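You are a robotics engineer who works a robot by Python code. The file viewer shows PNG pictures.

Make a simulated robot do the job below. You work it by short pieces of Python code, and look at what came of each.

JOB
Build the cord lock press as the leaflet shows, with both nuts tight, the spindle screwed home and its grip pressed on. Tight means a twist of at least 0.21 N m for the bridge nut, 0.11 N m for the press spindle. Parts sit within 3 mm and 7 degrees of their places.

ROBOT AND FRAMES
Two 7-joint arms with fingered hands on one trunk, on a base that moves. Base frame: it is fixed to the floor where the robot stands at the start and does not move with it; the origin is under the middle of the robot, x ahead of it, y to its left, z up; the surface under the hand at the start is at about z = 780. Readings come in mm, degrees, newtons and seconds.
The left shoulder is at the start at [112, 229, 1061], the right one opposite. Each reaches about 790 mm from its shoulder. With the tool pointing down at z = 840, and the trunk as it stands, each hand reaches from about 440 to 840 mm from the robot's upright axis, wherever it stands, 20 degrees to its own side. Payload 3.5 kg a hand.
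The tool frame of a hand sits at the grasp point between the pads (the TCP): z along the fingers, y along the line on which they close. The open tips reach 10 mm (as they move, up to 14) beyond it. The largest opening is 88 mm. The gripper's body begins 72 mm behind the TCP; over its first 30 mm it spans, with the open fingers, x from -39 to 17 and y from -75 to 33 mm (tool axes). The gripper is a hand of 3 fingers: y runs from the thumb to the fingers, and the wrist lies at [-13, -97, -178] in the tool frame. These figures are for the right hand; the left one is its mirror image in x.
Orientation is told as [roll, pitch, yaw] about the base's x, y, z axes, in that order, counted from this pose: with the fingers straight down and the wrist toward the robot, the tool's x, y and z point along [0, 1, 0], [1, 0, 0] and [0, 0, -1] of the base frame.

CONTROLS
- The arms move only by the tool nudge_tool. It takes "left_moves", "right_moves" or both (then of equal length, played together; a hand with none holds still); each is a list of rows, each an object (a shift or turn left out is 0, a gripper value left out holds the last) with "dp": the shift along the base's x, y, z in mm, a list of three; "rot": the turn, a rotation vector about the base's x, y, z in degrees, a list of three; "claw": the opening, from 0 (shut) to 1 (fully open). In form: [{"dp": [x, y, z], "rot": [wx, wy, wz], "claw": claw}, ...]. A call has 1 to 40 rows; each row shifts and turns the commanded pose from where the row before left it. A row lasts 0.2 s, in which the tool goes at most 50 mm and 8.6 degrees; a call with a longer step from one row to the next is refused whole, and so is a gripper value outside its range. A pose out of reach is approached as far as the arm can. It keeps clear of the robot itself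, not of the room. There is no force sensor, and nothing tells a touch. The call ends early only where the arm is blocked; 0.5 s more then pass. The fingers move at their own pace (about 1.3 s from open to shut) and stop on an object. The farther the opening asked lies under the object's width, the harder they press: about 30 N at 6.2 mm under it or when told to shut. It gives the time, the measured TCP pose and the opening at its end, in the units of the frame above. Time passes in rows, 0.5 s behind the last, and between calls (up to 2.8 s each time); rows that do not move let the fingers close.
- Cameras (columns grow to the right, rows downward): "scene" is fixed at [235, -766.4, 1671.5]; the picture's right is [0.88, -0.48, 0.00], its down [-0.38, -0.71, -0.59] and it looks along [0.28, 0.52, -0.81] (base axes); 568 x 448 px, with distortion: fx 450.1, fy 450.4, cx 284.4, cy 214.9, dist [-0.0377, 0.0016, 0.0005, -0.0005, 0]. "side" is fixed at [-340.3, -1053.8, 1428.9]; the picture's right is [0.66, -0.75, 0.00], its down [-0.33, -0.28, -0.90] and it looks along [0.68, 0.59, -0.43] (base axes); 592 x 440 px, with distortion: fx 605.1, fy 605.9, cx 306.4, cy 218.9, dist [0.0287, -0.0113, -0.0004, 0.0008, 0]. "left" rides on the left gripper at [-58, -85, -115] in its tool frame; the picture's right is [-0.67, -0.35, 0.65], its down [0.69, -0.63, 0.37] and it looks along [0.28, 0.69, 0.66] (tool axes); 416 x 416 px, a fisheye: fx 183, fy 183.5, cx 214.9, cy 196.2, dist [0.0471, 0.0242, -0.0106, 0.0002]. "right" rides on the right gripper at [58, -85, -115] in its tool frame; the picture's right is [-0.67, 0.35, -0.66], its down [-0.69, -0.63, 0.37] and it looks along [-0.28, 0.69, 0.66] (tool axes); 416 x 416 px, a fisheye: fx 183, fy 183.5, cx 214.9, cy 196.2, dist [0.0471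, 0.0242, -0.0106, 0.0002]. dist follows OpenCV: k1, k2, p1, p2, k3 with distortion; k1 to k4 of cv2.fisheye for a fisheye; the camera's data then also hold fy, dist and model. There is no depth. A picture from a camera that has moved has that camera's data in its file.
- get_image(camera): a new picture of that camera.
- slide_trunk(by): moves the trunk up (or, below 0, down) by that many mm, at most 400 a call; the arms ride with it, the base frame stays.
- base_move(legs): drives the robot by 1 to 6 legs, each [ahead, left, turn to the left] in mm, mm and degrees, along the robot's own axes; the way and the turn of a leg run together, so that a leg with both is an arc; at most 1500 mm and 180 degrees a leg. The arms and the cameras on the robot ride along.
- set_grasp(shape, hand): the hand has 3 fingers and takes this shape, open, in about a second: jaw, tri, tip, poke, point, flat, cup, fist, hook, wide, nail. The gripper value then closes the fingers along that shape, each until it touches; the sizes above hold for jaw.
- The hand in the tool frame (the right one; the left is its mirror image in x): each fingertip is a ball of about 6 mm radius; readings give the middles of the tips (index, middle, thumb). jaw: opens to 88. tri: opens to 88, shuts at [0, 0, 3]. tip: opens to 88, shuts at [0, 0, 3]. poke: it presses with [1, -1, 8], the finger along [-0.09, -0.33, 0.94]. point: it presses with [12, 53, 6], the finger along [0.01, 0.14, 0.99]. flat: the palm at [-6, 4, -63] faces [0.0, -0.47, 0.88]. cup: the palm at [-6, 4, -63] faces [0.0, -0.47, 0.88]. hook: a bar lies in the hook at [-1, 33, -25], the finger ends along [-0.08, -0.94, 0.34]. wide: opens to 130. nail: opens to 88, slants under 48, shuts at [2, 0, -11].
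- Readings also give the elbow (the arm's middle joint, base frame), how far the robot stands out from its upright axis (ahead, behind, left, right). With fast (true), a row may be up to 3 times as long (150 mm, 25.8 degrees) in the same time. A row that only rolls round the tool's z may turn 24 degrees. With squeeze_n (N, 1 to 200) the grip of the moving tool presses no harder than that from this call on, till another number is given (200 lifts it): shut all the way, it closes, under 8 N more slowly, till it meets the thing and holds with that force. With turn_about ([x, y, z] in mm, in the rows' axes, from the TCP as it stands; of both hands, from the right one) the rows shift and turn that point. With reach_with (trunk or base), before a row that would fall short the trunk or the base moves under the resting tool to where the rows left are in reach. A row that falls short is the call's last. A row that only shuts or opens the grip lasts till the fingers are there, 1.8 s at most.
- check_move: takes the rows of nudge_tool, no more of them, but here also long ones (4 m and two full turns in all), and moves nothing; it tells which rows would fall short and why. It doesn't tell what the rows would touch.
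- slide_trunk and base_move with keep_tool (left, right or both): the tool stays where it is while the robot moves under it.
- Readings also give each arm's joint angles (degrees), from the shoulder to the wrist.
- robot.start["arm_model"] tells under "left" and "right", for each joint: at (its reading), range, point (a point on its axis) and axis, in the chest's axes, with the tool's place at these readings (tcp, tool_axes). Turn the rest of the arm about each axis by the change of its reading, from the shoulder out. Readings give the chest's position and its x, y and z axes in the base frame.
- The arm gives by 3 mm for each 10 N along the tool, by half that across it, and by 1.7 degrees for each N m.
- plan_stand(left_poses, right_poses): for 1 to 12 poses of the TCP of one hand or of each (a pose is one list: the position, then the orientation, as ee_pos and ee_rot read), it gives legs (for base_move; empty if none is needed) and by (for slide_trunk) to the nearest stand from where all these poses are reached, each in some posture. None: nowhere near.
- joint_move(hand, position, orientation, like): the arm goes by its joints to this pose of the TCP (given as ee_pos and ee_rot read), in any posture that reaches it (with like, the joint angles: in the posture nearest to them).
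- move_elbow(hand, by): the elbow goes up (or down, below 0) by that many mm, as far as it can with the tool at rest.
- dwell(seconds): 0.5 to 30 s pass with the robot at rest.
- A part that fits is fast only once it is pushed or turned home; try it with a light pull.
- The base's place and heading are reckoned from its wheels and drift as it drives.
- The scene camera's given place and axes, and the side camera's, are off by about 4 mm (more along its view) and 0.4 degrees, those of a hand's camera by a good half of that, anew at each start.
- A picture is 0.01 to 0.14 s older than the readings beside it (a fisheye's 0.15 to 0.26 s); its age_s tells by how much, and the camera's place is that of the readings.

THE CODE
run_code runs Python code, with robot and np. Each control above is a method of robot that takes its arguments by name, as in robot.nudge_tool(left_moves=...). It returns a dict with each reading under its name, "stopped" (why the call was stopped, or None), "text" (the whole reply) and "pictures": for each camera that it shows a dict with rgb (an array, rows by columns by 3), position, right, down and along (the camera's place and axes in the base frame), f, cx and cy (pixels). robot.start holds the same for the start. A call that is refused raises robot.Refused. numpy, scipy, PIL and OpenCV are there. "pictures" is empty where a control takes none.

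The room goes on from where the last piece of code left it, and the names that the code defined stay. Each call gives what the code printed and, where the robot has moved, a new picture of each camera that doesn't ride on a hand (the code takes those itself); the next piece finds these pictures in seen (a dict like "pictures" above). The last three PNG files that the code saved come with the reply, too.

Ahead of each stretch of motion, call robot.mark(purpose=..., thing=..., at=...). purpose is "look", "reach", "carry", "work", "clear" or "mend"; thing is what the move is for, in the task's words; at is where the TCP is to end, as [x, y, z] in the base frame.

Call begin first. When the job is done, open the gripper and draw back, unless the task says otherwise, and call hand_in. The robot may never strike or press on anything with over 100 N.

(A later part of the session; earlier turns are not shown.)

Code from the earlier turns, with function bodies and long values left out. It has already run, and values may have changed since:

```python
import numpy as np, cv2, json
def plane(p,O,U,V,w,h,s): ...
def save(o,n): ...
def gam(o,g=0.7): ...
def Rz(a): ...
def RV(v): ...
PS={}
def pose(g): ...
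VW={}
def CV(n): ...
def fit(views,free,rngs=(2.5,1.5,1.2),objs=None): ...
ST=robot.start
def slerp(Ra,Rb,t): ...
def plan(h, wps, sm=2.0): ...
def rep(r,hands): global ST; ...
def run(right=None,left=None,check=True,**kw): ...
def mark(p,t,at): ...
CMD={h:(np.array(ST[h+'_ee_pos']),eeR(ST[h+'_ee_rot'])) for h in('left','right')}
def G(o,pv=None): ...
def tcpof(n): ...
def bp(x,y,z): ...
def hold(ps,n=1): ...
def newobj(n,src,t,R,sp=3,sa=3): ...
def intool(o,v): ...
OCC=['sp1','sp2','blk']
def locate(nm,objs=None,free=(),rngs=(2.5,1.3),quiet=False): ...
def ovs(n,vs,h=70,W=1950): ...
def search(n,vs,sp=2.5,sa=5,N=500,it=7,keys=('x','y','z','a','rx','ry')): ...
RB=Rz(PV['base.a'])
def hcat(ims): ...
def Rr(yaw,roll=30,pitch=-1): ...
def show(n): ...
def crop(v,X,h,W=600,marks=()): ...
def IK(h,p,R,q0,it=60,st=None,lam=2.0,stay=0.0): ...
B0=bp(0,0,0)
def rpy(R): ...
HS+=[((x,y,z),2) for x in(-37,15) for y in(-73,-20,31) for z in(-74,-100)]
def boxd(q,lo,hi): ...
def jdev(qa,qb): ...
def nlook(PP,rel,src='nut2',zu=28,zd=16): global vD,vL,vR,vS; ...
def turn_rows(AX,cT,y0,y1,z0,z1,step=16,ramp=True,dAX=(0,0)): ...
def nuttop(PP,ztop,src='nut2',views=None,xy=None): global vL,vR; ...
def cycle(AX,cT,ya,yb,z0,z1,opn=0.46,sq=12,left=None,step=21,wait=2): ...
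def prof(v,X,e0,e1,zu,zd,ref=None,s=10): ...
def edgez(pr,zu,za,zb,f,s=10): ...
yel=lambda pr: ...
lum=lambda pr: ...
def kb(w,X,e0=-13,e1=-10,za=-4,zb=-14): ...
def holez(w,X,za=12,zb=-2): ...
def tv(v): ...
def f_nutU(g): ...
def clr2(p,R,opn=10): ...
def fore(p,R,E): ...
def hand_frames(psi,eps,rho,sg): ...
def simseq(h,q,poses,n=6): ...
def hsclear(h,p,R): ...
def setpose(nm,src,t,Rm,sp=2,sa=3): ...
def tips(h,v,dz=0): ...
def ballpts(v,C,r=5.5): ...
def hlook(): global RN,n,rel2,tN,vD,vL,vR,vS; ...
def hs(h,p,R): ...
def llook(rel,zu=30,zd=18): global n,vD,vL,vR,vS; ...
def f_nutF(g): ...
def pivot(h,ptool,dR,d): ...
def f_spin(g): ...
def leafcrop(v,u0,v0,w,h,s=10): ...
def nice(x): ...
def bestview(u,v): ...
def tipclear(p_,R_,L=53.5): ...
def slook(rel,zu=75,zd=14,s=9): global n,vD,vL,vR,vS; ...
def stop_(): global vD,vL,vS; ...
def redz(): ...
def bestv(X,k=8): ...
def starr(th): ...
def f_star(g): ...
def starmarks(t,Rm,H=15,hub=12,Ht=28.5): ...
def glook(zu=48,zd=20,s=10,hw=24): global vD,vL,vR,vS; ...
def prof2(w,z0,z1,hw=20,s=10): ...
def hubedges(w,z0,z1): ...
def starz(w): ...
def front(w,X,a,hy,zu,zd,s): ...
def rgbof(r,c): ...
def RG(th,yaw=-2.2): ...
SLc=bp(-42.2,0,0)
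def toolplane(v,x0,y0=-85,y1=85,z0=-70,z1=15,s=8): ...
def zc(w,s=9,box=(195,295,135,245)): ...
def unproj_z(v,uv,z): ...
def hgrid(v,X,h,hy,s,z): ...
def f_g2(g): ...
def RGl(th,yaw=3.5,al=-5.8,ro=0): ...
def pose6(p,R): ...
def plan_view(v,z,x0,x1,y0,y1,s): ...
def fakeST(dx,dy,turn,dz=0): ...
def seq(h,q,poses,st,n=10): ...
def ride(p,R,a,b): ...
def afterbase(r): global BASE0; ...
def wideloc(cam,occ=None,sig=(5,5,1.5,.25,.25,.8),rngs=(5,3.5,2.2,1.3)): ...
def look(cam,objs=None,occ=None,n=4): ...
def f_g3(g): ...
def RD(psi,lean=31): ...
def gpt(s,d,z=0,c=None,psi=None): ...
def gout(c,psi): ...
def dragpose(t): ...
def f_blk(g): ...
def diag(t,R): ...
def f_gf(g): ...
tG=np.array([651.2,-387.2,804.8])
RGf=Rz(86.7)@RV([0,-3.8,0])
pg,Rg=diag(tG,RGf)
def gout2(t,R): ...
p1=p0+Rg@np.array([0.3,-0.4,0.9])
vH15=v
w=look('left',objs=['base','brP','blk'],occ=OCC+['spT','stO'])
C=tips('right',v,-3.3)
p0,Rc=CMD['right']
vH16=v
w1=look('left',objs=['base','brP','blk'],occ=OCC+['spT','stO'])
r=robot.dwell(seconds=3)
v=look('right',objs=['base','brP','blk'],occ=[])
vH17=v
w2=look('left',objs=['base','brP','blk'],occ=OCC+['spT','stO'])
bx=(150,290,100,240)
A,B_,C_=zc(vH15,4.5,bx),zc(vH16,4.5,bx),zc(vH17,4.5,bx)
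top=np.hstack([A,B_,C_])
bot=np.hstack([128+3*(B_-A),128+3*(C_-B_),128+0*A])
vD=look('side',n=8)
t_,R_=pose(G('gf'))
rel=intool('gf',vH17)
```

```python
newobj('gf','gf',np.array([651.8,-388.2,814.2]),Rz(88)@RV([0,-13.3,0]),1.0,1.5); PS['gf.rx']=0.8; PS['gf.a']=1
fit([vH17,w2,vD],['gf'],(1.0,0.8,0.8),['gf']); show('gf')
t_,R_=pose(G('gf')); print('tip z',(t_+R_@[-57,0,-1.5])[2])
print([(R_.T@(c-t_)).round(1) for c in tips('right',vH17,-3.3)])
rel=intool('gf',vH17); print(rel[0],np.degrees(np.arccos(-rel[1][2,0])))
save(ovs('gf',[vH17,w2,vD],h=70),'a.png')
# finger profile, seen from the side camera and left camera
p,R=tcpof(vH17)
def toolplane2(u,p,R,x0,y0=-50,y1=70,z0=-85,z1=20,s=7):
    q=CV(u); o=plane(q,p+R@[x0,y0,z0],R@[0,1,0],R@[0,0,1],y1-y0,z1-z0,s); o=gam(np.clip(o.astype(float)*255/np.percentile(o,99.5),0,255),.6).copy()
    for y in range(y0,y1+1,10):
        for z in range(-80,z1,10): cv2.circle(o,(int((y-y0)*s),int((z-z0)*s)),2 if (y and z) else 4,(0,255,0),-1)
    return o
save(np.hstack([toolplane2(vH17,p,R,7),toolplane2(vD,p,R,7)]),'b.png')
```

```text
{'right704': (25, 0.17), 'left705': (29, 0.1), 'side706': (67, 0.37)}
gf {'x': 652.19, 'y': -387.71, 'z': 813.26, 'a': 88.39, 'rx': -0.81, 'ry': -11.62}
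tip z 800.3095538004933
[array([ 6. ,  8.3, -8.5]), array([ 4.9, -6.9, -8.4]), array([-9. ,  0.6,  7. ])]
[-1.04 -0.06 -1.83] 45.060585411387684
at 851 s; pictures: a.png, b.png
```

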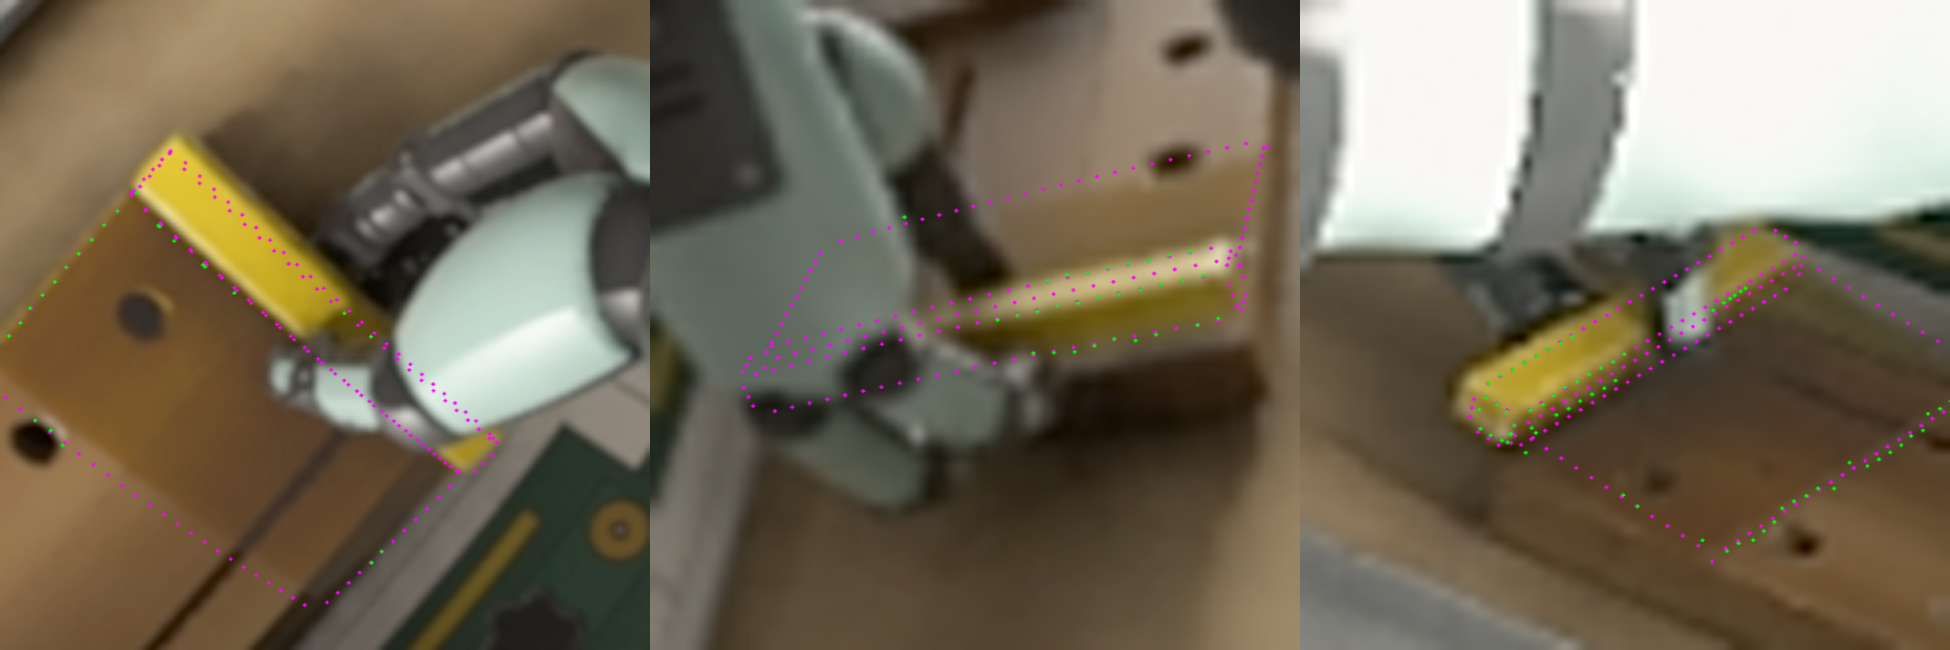

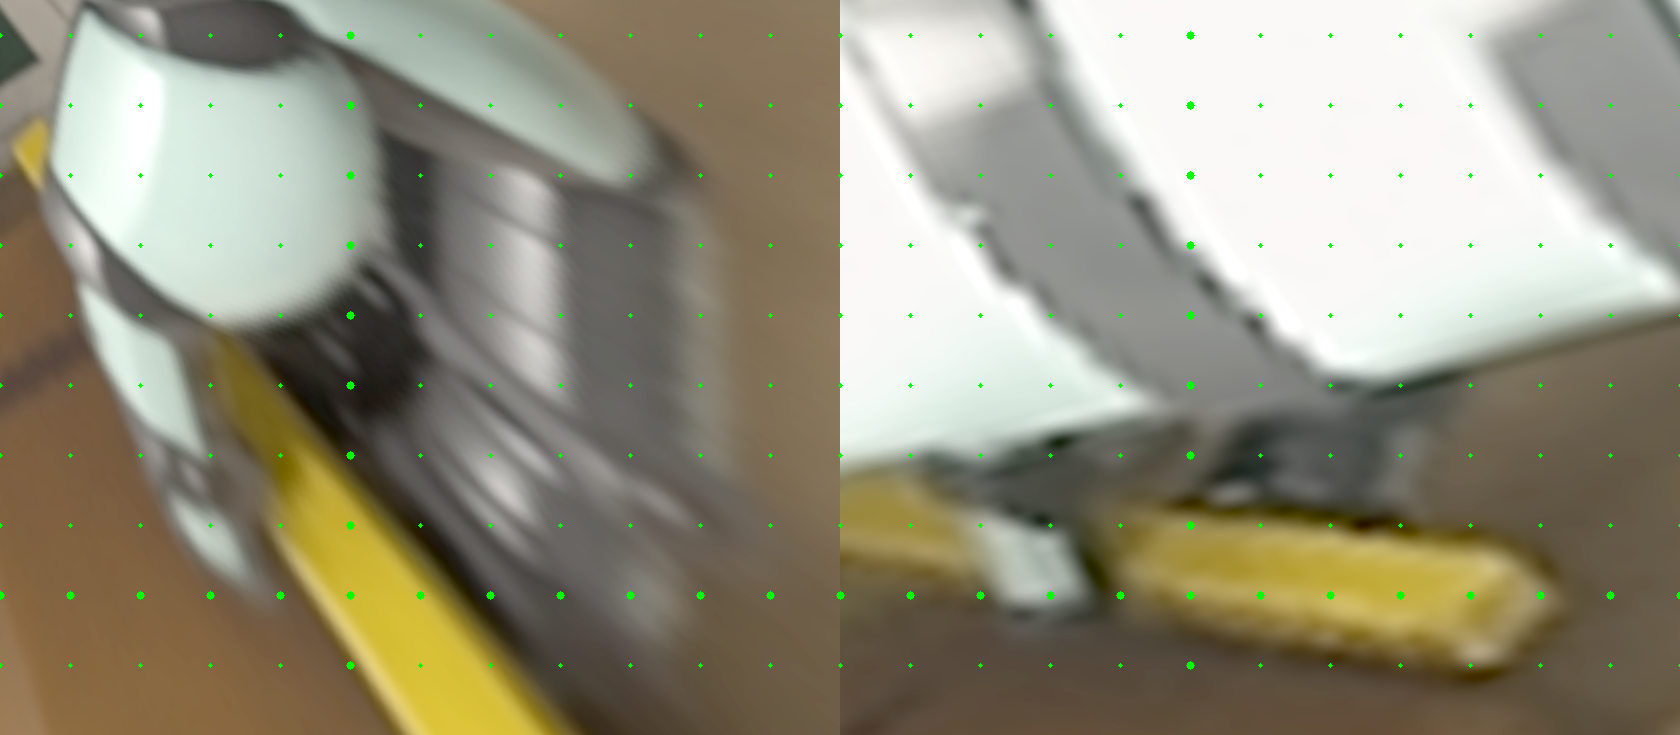

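```python
p0,Rc=CMD['right']
r=run(right=hold([[p0+[0,0,3],Rc,None],[p0+[0,0,8],Rc,None],[p0+[0,0,12],Rc,None],[p0+[0,0,14],Rc,None]],3))
v=look('right',objs=['base','brP','blk'],occ=[]); locate(v,objs=['base','brP','blk']); vH18=v
w2=look('left',objs=['base','brP','blk'],occ=OCC+['spT','stO']); locate(w2,objs=['base','brP','blk'],quiet=True)
vD=look('side',n=8); vS=look('scene',n=8)
A,B_=zc(vH17,4.5,bx),zc(vH18,4.5,bx)
save(np.clip(np.hstack([A*1.3,B_*1.3,128+3*(B_-A)]),0,255).astype(np.uint8),'a.png')
t_=np.array([652.5,-386.3,829]); R_=Rz(88.4)@RV([-0.8,-14,0])
save(hcat([crop(u,t_+[0,-15,-5],70,640,marks=[gout2(t_,R_)]) for u in (v,w2,vD)]),'b.png')
```

```text
t 852.2 right [648.3, -384.3, 822.5] [0.0, 33.2, 87.1] err [-0.56  0.77 -1.23] [0.12 0.13 0.26] w 5.4 [[7.3, 8.6, 3.1], [-6.3, 7.5, 3.5], [-0.1, -10.0, 1.8]]
{'right707': (192, 0.21)}
right707 res [ 1.28 -1.68  1.08 -0.11  0.03 -0.21] true [ 651.78 -387.39  824.93] off [ 2.92 -2.32  1.2 ] [0.03 0.18 0.22]
true [618.22 -90.59 927.16] off [-1.39 -1.81  2.16] [ 0.1  -0.11 -0.32]
at 852 s; pictures: scene, side, a.png, b.png
```

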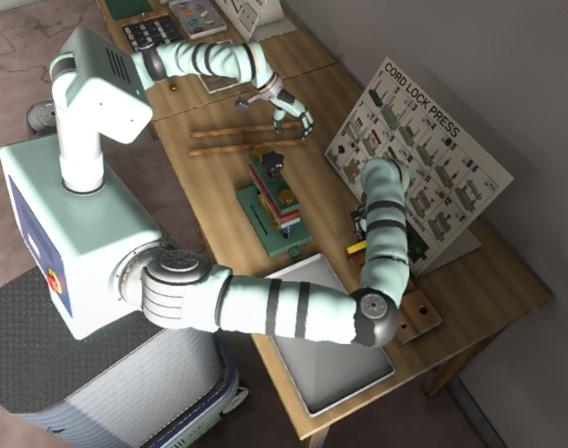

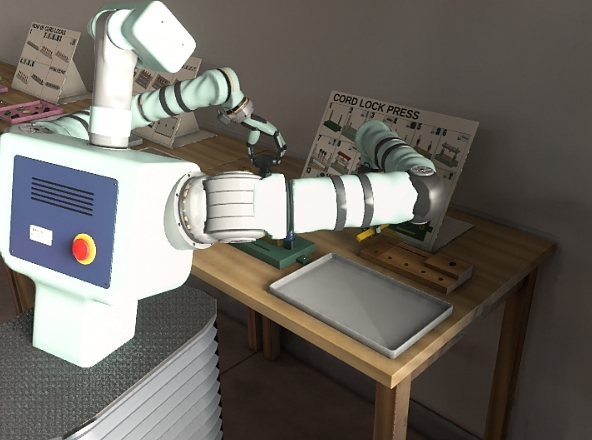

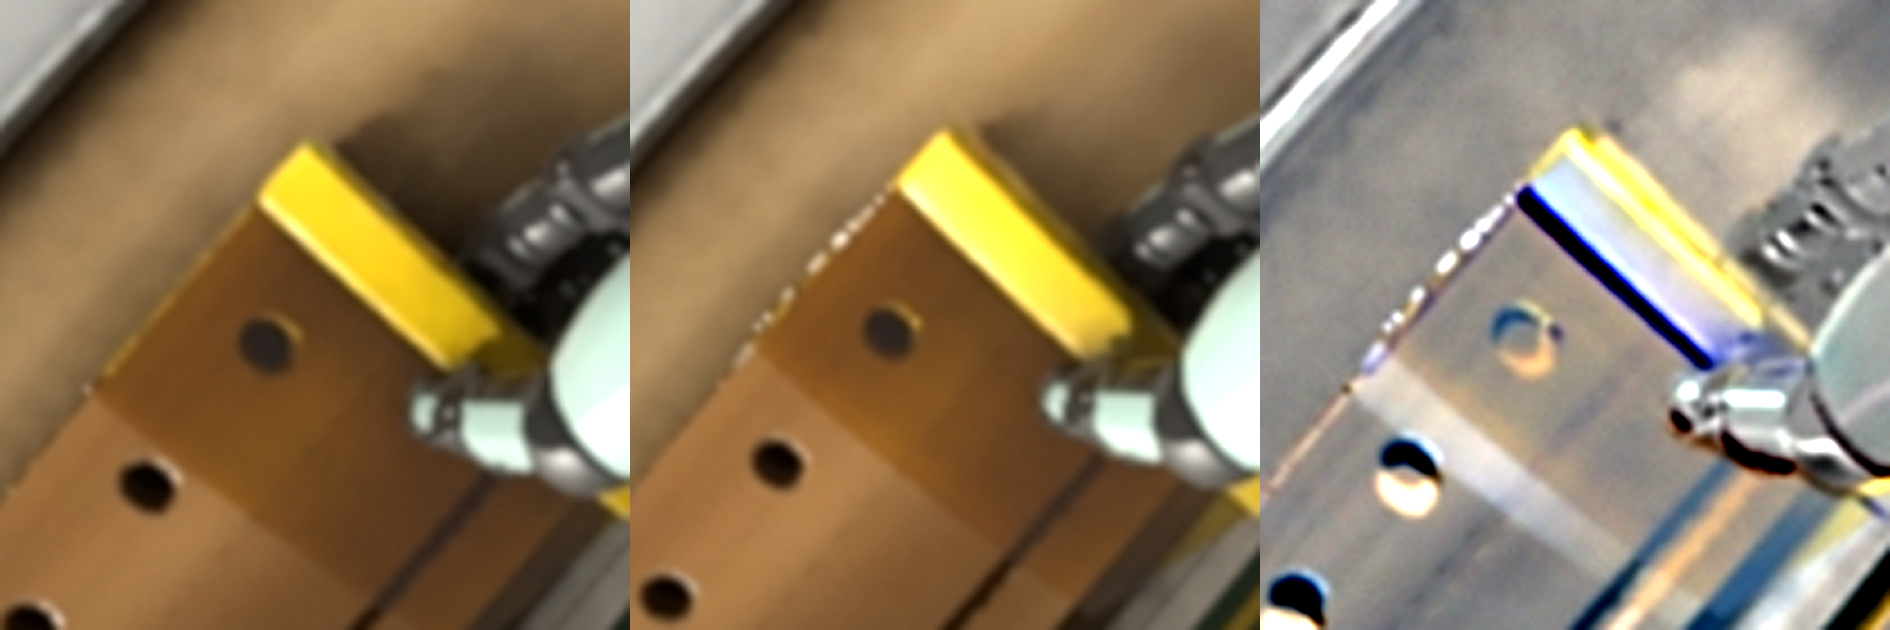

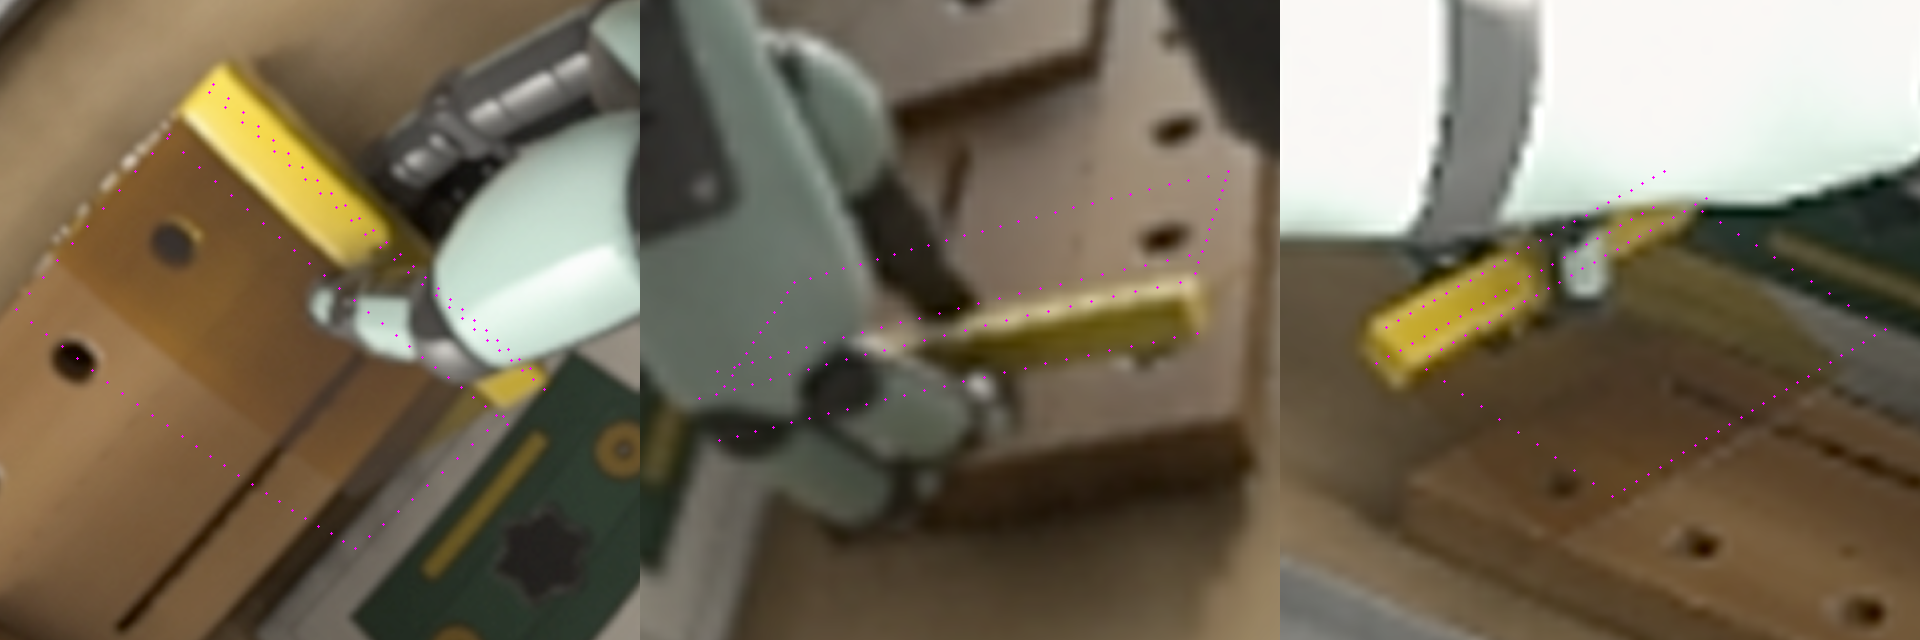

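```python
p0,Rc=CMD['right']
r=run(right=hold([[p0+[0,-1,4],Rc,None],[p0+[0,-3,11],Rc,None],[p0+[0,-6,18],Rc,None],[p0+[0,-8,23],Rc,None],[p0+[0,-9,26],Rc,None]],3))
v=look('right',objs=['base','brP','blk'],occ=[]); locate(v,objs=['base','brP','blk']); vH19=v
w2=look('left',objs=['base','brP','blk'],occ=OCC+['spT','stO']); locate(w2,objs=['base','brP','blk'],quiet=True)
vD=look('side',n=8); vS=look('scene',n=8)
A,B_=zc(vH18,4.5,bx),zc(vH19,4.5,bx)
save(np.clip(np.hstack([A*1.3,B_*1.3,128+3*(B_-A)]),0,255).astype(np.uint8),'a.png')
p,R=tcpof(v)
t_=p+R@[-1,1,-5]; R_=Rz(88.4)@RV([-0.8,-40,0])
save(np.vstack([hcat([crop(u,t_+[0,-15,-15],70,900,marks=[gout2(t_,R_)]) for u in us]) for us in ((v,w2),(vD,vS))]),'b.png')
```

```text
t 853.9 right [648.9, -394.5, 849.0] [0.0, 33.2, 87.1] err [ 0.04 -0.43 -0.73] [0.12 0.13 0.26] w 5.3 [[7.3, 8.6, 3.1], [-6.3, 7.5, 3.5], [-0.1, -10.0, 1.8]]
{'right711': (193, 0.26)}
right711 res [ 0.78 -3.26  0.32  0.08  0.04 -0.12] true [ 651.56 -398.59  850.48] off [ 2.7  -4.52  0.75] [0.24 0.18 0.31]
true [618.16 -90.63 927.17] off [-1.45 -1.85  2.17] [ 0.1  -0.08 -0.32]
at 854 s; pictures: scene, side, a.png, b.png
```

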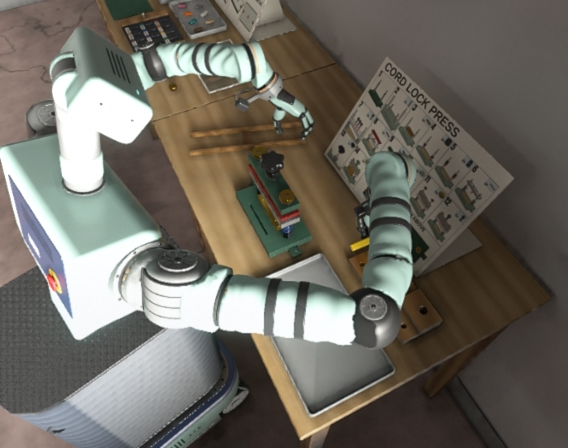

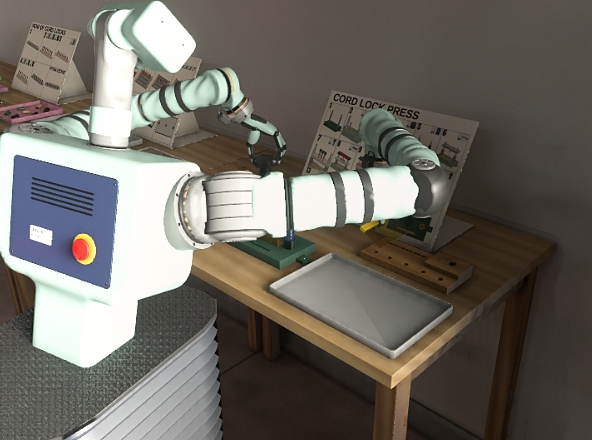

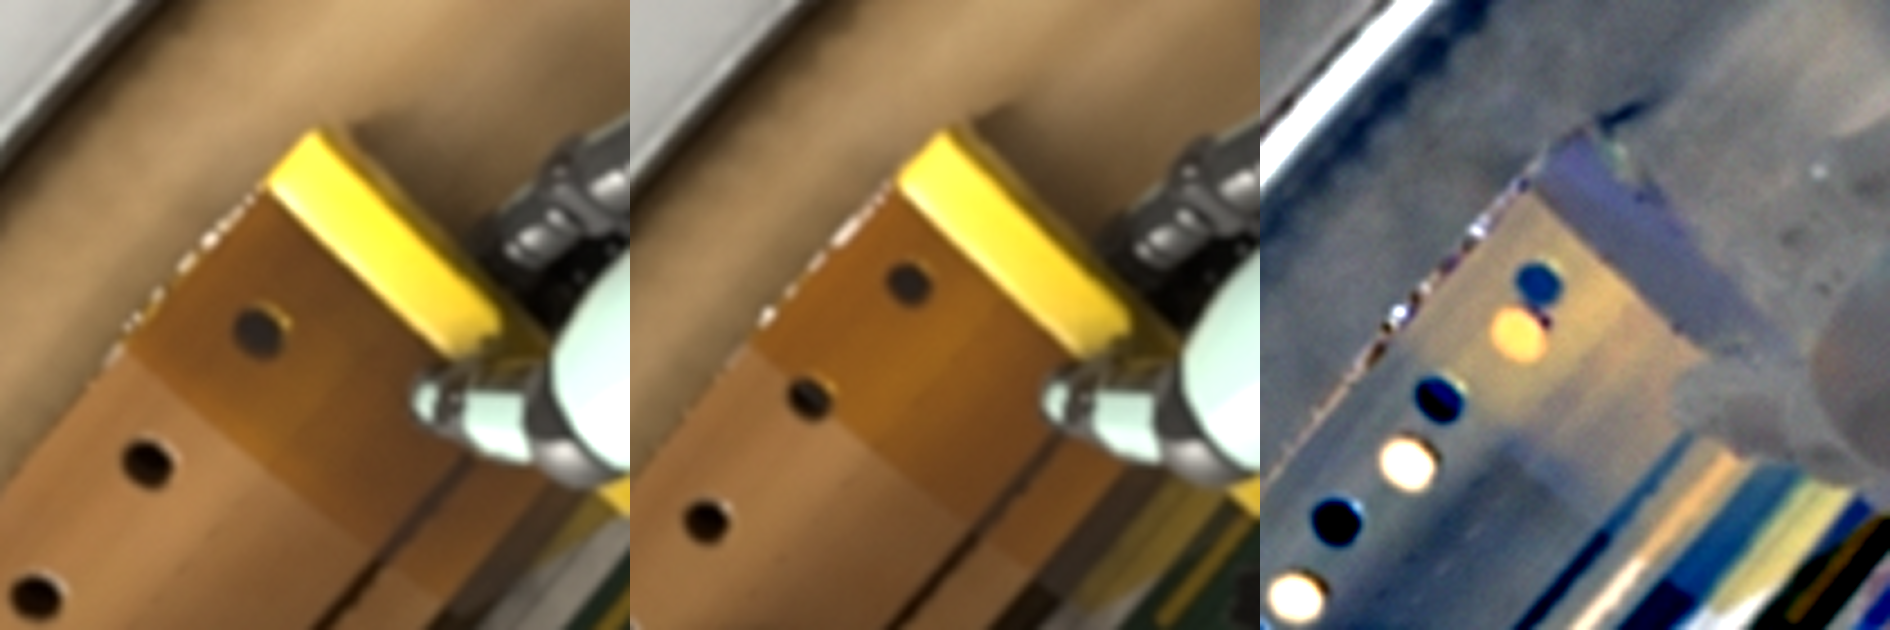

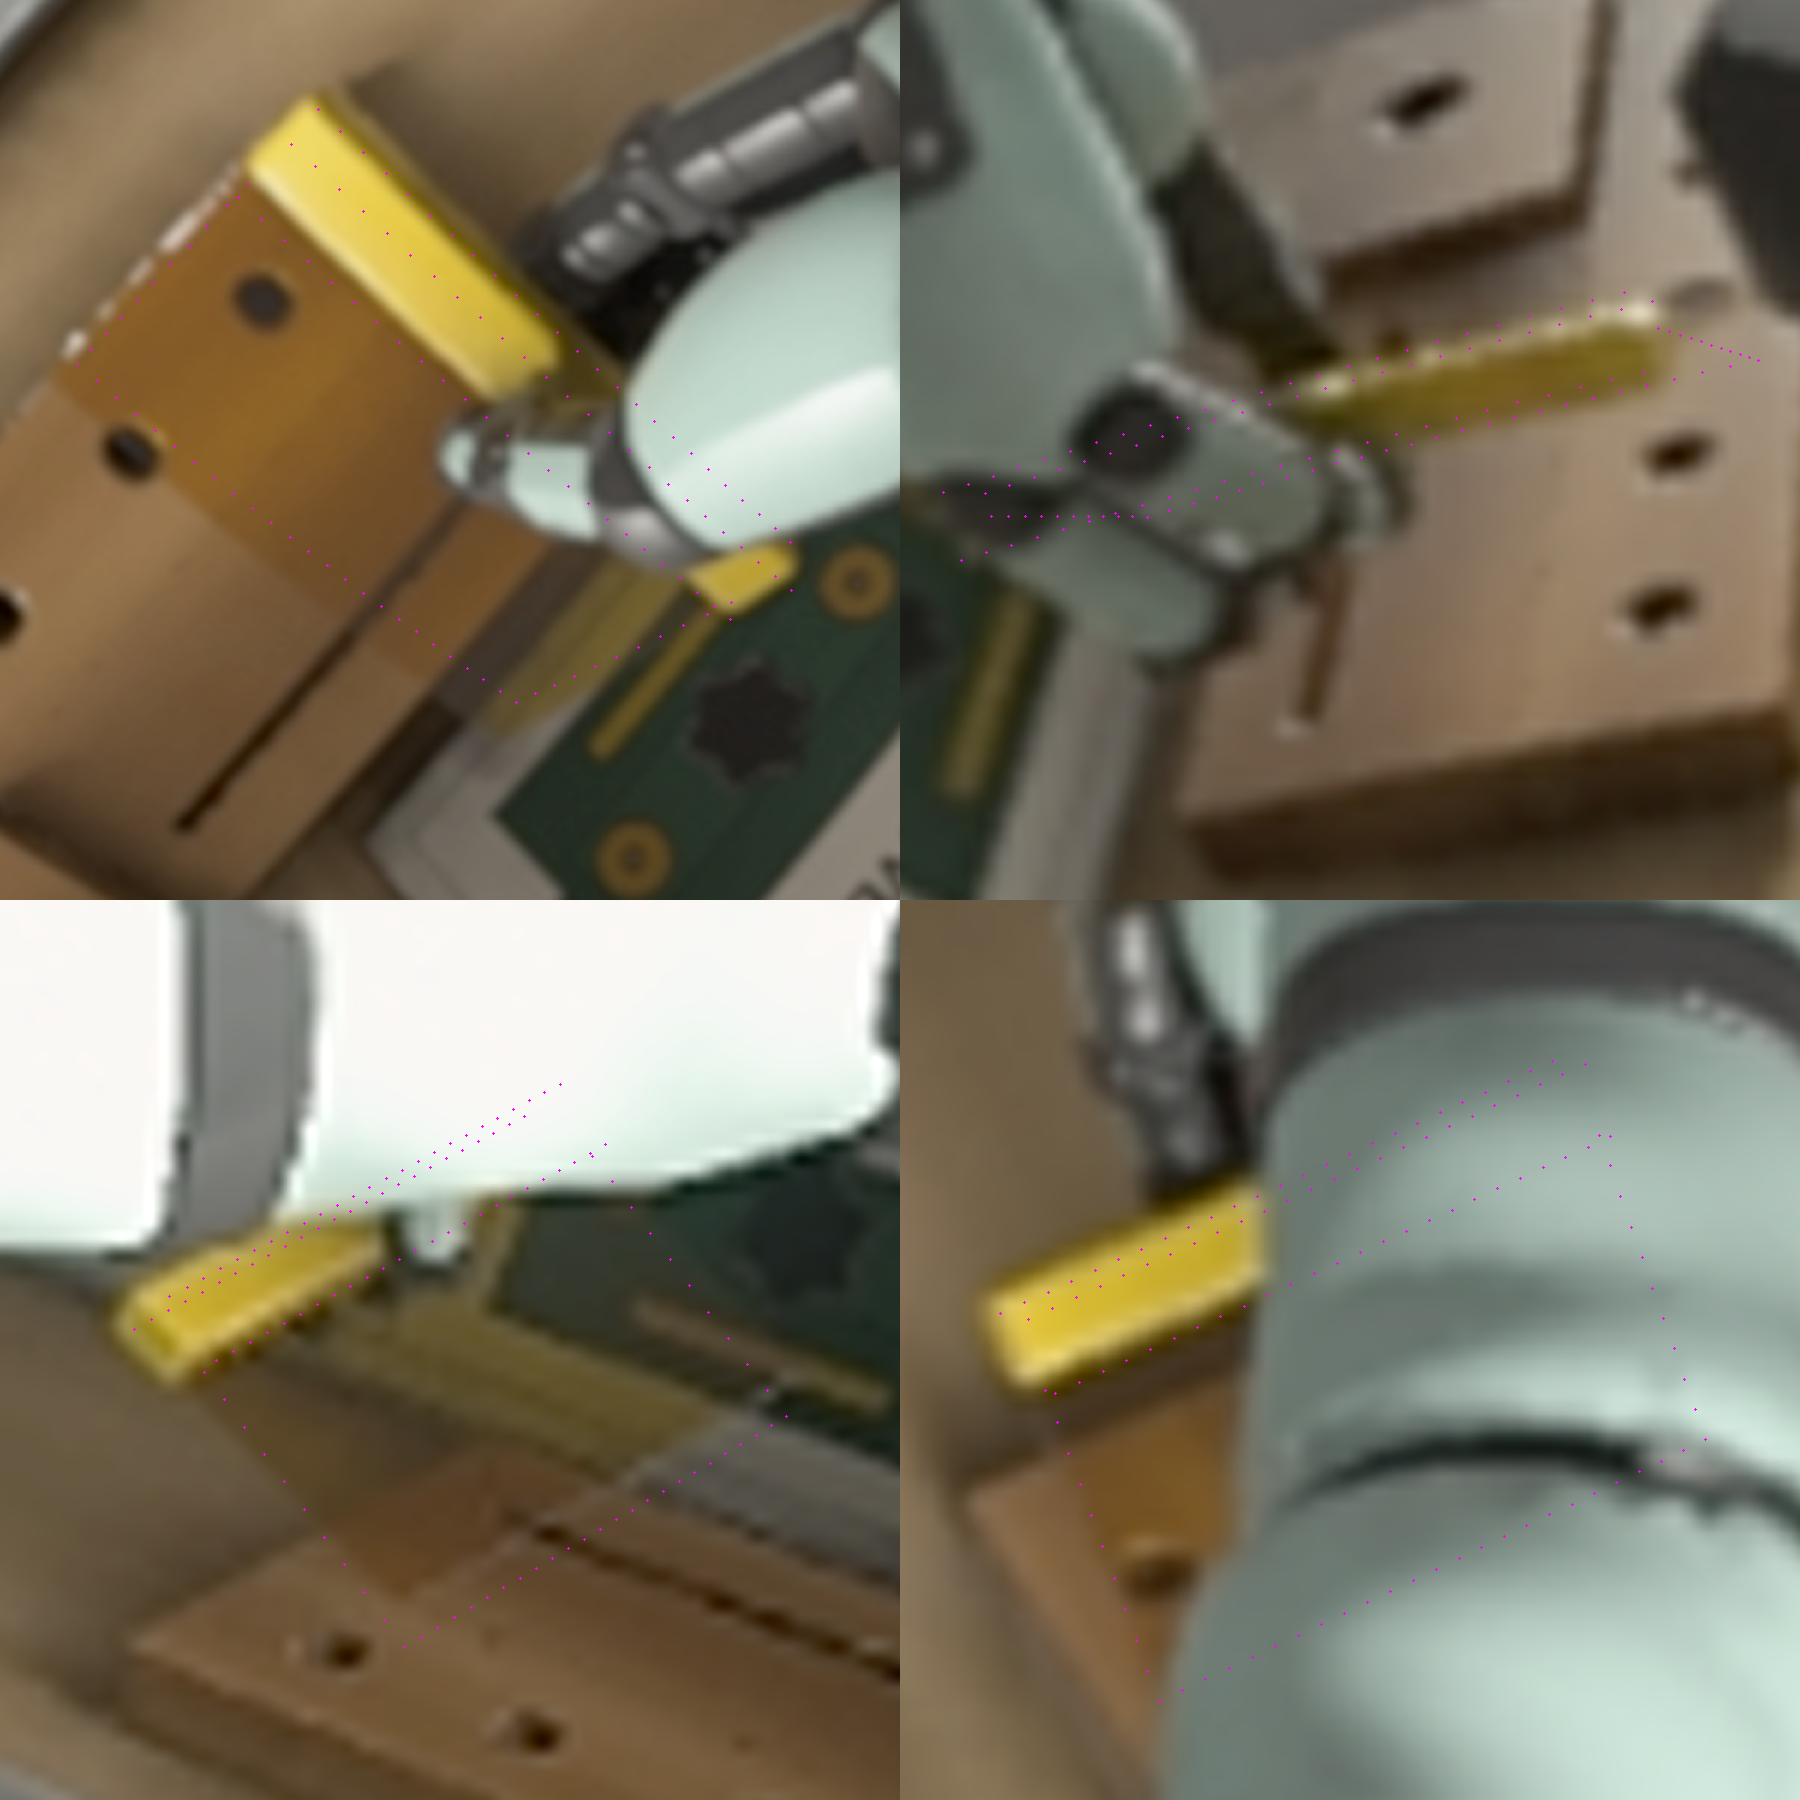

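```python
p,R=tcpof(vH19)
newobj('gf','gf',p+R@[-0.5,0,-6.5],Rz(88.4)@RV([-0.8,-31,0]),1.5,2); PS['gf.rx']=1; PS['gf.a']=1
for u in (vH19,w2,vD,vS): VW[u]['objs']=[o for o in VW[u]['objs'] if o!='gf']+['gf']
search('gf',[vH19,w2,vD],sp=1.5,sa=2); fit([vH19,w2,vD],['gf'],(1.2,1.0,0.8),['gf']); show('gf')
t_,R_=pose(G('gf'))
print([(R_.T@(c-t_)).round(1) for c in tips('right',vH19,-3.3)])
rel=intool('gf',vH19); print(rel[0],'alpha',np.degrees(np.arccos(-rel[1][2,0]))); print(rel[1].round(3))
save(np.vstack([ovs('gf',[vH19,w2],h=70,W=1800),ovs('gf',[vD,vS],h=70,W=1800)]),'a.png')
```

```text
{'right711': (52, 0.14), 'left712': (27, 0.36), 'side713': (62, 0.35)}
gf {'x': 650.77, 'y': -393.86, 'z': 855.52, 'a': 87.89, 'rx': -4.79, 'ry': -30.05}
[array([-2.3,  7. , -9.1]), array([-3.6, -6.5, -9.3]), array([-9.8, -1.4,  7.5])]
[ 1.03  1.18 -6.78] alpha 26.95774902468237
[[ 0.03  1.    0.07]
 [ 0.45  0.05 -0.89]
 [-0.89  0.06 -0.45]]
at 854 s; pictures: a.png
```

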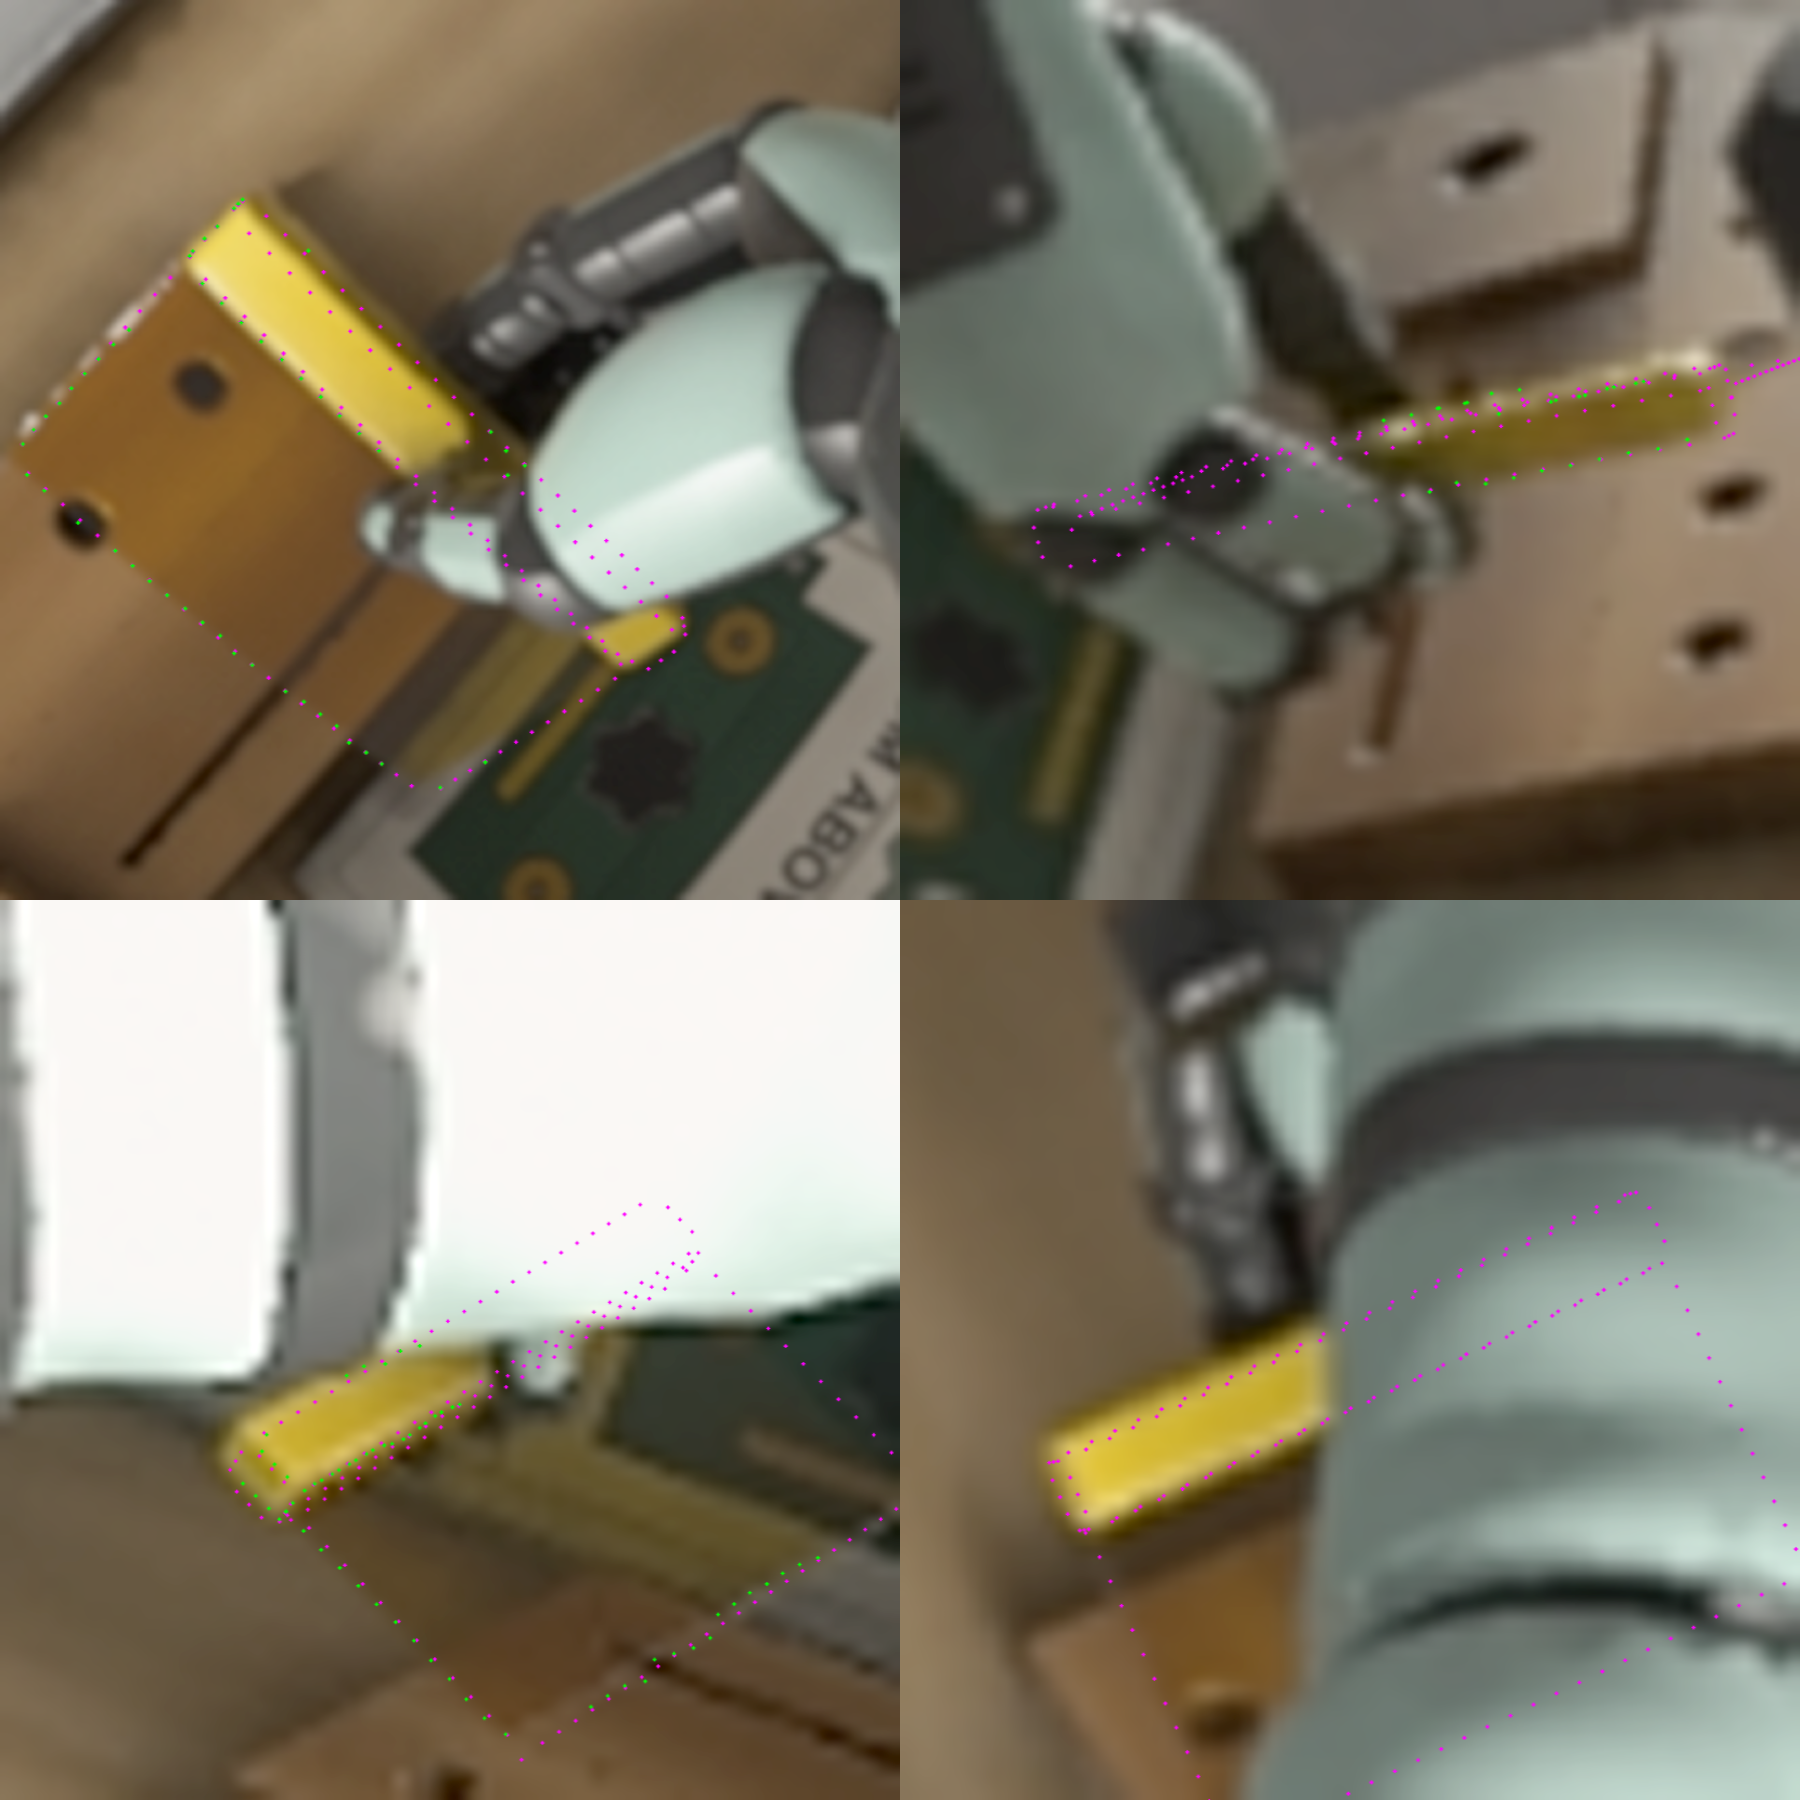

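```python
newobj('gf','gf',p+R@[0.3,0.5,-7.2],Rz(88.4)@RV([-1.2,-30,0]),1.0,1.5); PS['gf.rx']=0.5; PS['gf.a']=1
fit([vH19,w2],['gf'],(1.2,1.0,0.8),['gf']); show('gf')
relG=intool('gf',vH19); print(relG[0],'alpha',np.degrees(np.arccos(-relG[1][2,0]))); print(relG[1].round(3))
RUP=np.array([[0,0,-1.],[0,1,0],[1,0,0]])
def gpose(gam_,h,dx=0,dy=0):
    Ro=RB@RV([0,-gam_,0])@RUP; tip=bp(-42.2+dx,dy,h); return tip+Ro@[57,0,0],Ro
def tool_for(t,Ro,rel=None):
    rel=rel or relG; R=Ro@rel[1].T; return t-R@rel[0],R
pI,RI=tool_for(*gpose(7.5,6)); print(pI,rpy(RI))
def kn(p,R,ex=2):
    out=[]
    for c,r_ in HS[:7]:
        q=RB.T@(p+R@(np.array(c,float)+[0,ex,0])-B0); out.append(round(boxd(q,(-22,-88,61),(22,88,125))-r_,1))
    return out
print(kn(pI,RI))
sB=(-140,-40,0); b=np.array(ST['robot x, y, heading'])
stB=fakeST(sB[0]-b[0],sB[1]-b[1],sB[2]-b[2])
pc,Rc=CMD['right']; q0=np.array(ST['right_joint angles'])
P1=np.array([575,-425,888.]); R1=Rr(30,0,0)
Q,em,E=seq('right',q0,[(pc,Rc),(P1,R1)],ST); print(em,Q[-1].round(0)); q=Q[-1]
ql=np.array(ST['left_joint angles']); pl,Rl=CMD['left']
for f in np.linspace(0.1,1,10):
    st=fakeST((sB[0]-b[0])*f,(sB[1]-b[1])*f,(sB[2]-b[2])*f); q,e,pts=IK('right',P1,R1,q,st=st); ql,el,ptl=IK('left',pl,Rl,ql,st=st)
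print(q.round(0),e,ql.round(0),el)
Q,em,E=seq('right',q,[(P1,R1),(np.array([462,-345,895.]),slerp(R1,RI,.85)),(pI+[-18,-70,16],RI),(pI+[-6,0,10],RI),(pI,RI),(pI+[0,0,-15],RI)],stB)
print(em,np.abs(np.diff(Q,axis=0)).max(1).reshape(-1,10).max(1).round(0),Q[-1].round(0),E[-1].round(0))
PO4=np.array([577,-76,824.]); RO4=Rr(-50,0,0)
Q,em,E=seq('left',ql,[(pl,Rl),(PO4,RO4)],stB); print(em,Q[-1].round(0),PO4+RO4@[-58,-85,-115],hsclear('left',PO4,RO4))
```

```text
{'right711': (54, 0.27), 'left712': (19, 0.1)}
gf {'x': 650.93, 'y': -394.82, 'z': 855.31, 'a': 88.53, 'rx': -1.11, 'ry': -30.64}
[ 0.82  0.49 -6.09] alpha 26.307170553344015
[[ 0.03  1.    0.01]
 [ 0.44 -0.01 -0.9 ]
 [-0.9   0.03 -0.44]]
[ 468.94 -191.2   861.04] [1.7357367012062692, -33.756990027850044, -2.596763991335161]
[np.float64(13.0), np.float64(8.7), np.float64(3.6), np.float64(10.8), np.float64(18.3), np.float64(4.0), np.float64(10.3)]
0.014757718790318924 [ 62. 119. -50. 134.  98. -43.  42.]
[ 85.  64. -48.  49. 119. -78.  -8.] 0.10299207936202492 [114.   7. -55.   9. 100. -71.   6.] 26.83245917523459
0.1248974489100192 [13.  3.  2.  0.  0.] [ 61.  55. -50. 123.  28. -93. 107.] [ 182. -466.  911.]
19.17897013087486 [107.   3. -44.   2. 100. -68. -19.] [477.93 -48.17 939.  ] 19.0
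at 854 s; pictures: none, as the robot has not moved
```

```python
PO4=np.array([575,-76,826.]); RO4=Rr(-50,0,0)
P1=np.array([668,-438,880.]); R1=Rz(55)@RV([0,12,0])@Rr(0,0,0)
Q,em,E=seq('right',q0,[(pc,Rc),(P1,R1)],ST); q1=Q[-1]; print('P1',em,q1.round(0),hsclear('right',P1,R1))
ql0=np.array(ST['left_joint angles'])
PL1=PO4+[0,0,40]
Q,em,E=seq('left',ql0,[(pl,Rl),(PL1,RO4)],ST); ql1=Q[-1]; print('left pre',em,ql1.round(0),[round(hsclear('left',pl+(PL1-pl)*t,slerp(Rl,RO4,t))) for t in np.linspace(0,1,6)])
def arc(b,leg,f):
    a,l,tn=leg; th=np.radians(tn*f); s=np.sin(th)/np.radians(tn) if tn else f; c=(1-np.cos(th))/np.radians(tn) if tn else 0
    d=Rz(b[2])@np.array([a*s-l*c,a*c+l*s,0]); return np.array([b[0]+d[0],b[1]+d[1],b[2]+tn*f])
for sB in [(-110,-60,0),(-90,-80,0),(-100,-100,0),(-100,-60,-8),(-80,-100,-8),(-110,-120,-6)]:
    stB=fakeST(sB[0]-b[0],sB[1]-b[1],sB[2]-b[2]); ql=ql1
    for f in np.linspace(0.1,1,10):
        st=fakeST((sB[0]-b[0])*f,(sB[1]-b[1])*f,(sB[2]-b[2])*f); ql,el,ptl=IK('left',PL1,RO4,ql,st=st)
    ql2,el2,ptl=IK('left',PO4,RO4,ql,st=stB)
    dR=Rz(sB[2]-b[2]); p2=dR@(P1-[b[0],b[1],0])+[sB[0],sB[1],0]; R2=dR@R1
    Q,em,E=seq('right',q1,[(p2,R2),(np.array([452,-335,895.]),slerp(R2,RI,.8)),(pI+[-18,-70,16],RI),(pI+[-6,0,10],RI),(pI,RI),(pI+[0,0,-15],RI)],stB)
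    print(sB,'left',round(el,1),round(el2,1),ql2.round(0),'| right ridden',p2.round(0),round(em,1),np.abs(np.diff(Q,axis=0)).max(1).reshape(-1,10).max(1).round(0),Q[-1].round(0),E[-1].round(0))
```

```text
P1 0.1945052995624792 [ 70.  91. -48.  99. 127. -79.   5.] 64.89719531940054
left pre 0.1222196199132668 [ 82.  46. -49. 108.  97. -83.  36.] [58, 50, 44, 38, 33, 32]
(-110, -60, 0) left 0.0 0.0 [ 89.  26. -50.  59.  90. -74.  16.] | right ridden [ 430. -420.  880.] 0.1 [12.  4.  2.  0.  0.] [  62.   53.  -53.  128.   30. -103.  112.] [ 217. -477.  906.]
(-90, -80, 0) left 0.0 0.0 [ 86.  31. -50.  70.  89. -75.  21.] | right ridden [ 450. -440.  880.] 0.1 [13.  4.  2.  0.  0.] [  63.   50.  -56.  130.   32. -111.  117.] [ 246. -482.  900.]
(-100, -100, 0) left 0.0 0.0 [ 85.  33. -49.  68.  91. -75.  18.] | right ridden [ 440. -460.  880.] 0.1 [13.  4.  2.  0.  0.] [  66.   46.  -58.  127.   32. -112.  118.] [ 249. -483.  899.]
(-100, -60, -8) left 0.0 0.0 [ 81.  41. -48.  78.  89. -76.  27.] | right ridden [ 385. -492.  880.] 0.1 [11.  3.  2.  0.  0.] [  67.   42.  -57.  122.   28. -100.  107.] [ 202. -471.  892.]
(-80, -100, -8) left 0.0 0.0 [ 77.  49. -46.  87.  90. -76.  29.] | right ridden [ 405. -532.  880.] 0.1 [12.  3.  2.  0.  0.] [  70.   36.  -62.  123.   31. -111.  115.] [ 241. -480.  891.]
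(-110, -120, -6) left 0.0 0.0 [ 80.  44. -45.  76.  93. -76.  19.] | right ridden [ 390. -535.  880.] 0.2 [11.  3.  2.  0.  0.] [  73.   35.  -62.  117.   30. -108.  114.] [ 232. -480.  898.]
at 854 s; pictures: none, as the robot has not moved
```

```python
P1=np.array([674,-440,872.]); R1=Rz(60)@RV([0,17,0])@Rr(0,0,0)
Q,em,E=seq('right',q0,[(pc,Rc),(P1,R1)],ST); print(em,Q[-1].round(0),hsclear('right',P1,R1))
psR=plan('right',[(P1,R1,8,None,5)],sm=1.5); psL=plan('left',[(PL1+[1.4,1.8,-2],RO4,9)],sm=1.5)
n=max(len(psR),len(psL))+1; psR=hold(psR,n-len(psR)); psL=hold(psL,n-len(psL)); print(n)
mark('carry','guard',pI.round(0).tolist())
r=run(right=psR,left=psL); print(ST['right_joint angles'])
leg=[-159.4,146.6,-12.1]; b=np.array(ST['robot x, y, heading']); print(arc(b,leg,1))
for f in np.linspace(0,1,6):
    bb=arc(b,leg,f); dR=Rz(bb[2]-b[2]); p2=dR@(P1-[b[0],b[1],0])+[bb[0],bb[1],0]; print(p2.round(0),round(hsclear('right',p2,dR@R1)),end='; ')
v=look('right',objs=['base','brP','blk'],occ=[]); vH20=v
A,B_=zc(vH19,4.5,bx),zc(v,4.5,bx)
save(np.clip(np.hstack([A*1.3,B_*1.3,128+3*(B_-A)]),0,255).astype(np.uint8),'a.png')
```

```text
0.17114809260840502 [ 74.  87. -50.  94. 128. -88.   3.] 55.13001275319316
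11
t 856.4 right [674.4, -440.0, 871.3] [0.0, 17.0, 60.0] err [ 0.4  0.  -0.7] [-0.  0. -0.] w 5.2 [[7.3, 8.6, 3.1], [-6.3, 7.5, 3.5], [-0.1, -10.0, 1.8]]
t 856.4 left [574.0, -74.3, 865.3] [0.0, 0.1, -50.7] err [-2.4 -0.1  1.3] [ 0.08  0.06 -0.7 ] w 39.9 [[-7.1, 26.0, 4.1], [6.8, 26.2, 3.1], [-0.7, -27.2, 2.5]]
[73.6, 87.3, -50.2, 94.6, 128.1, -87.6, 3.2]
[-109.54  -70.06    0.  ]
[ 674. -440.  872.] 55; [ 626. -443.  872.] 65; [ 579. -444.  872.] 65; [ 531. -442.  872.] 65; [ 484. -439.  872.] 65; [ 436. -434.  872.] 65;
at 856 s; pictures: scene, side, a.png
```

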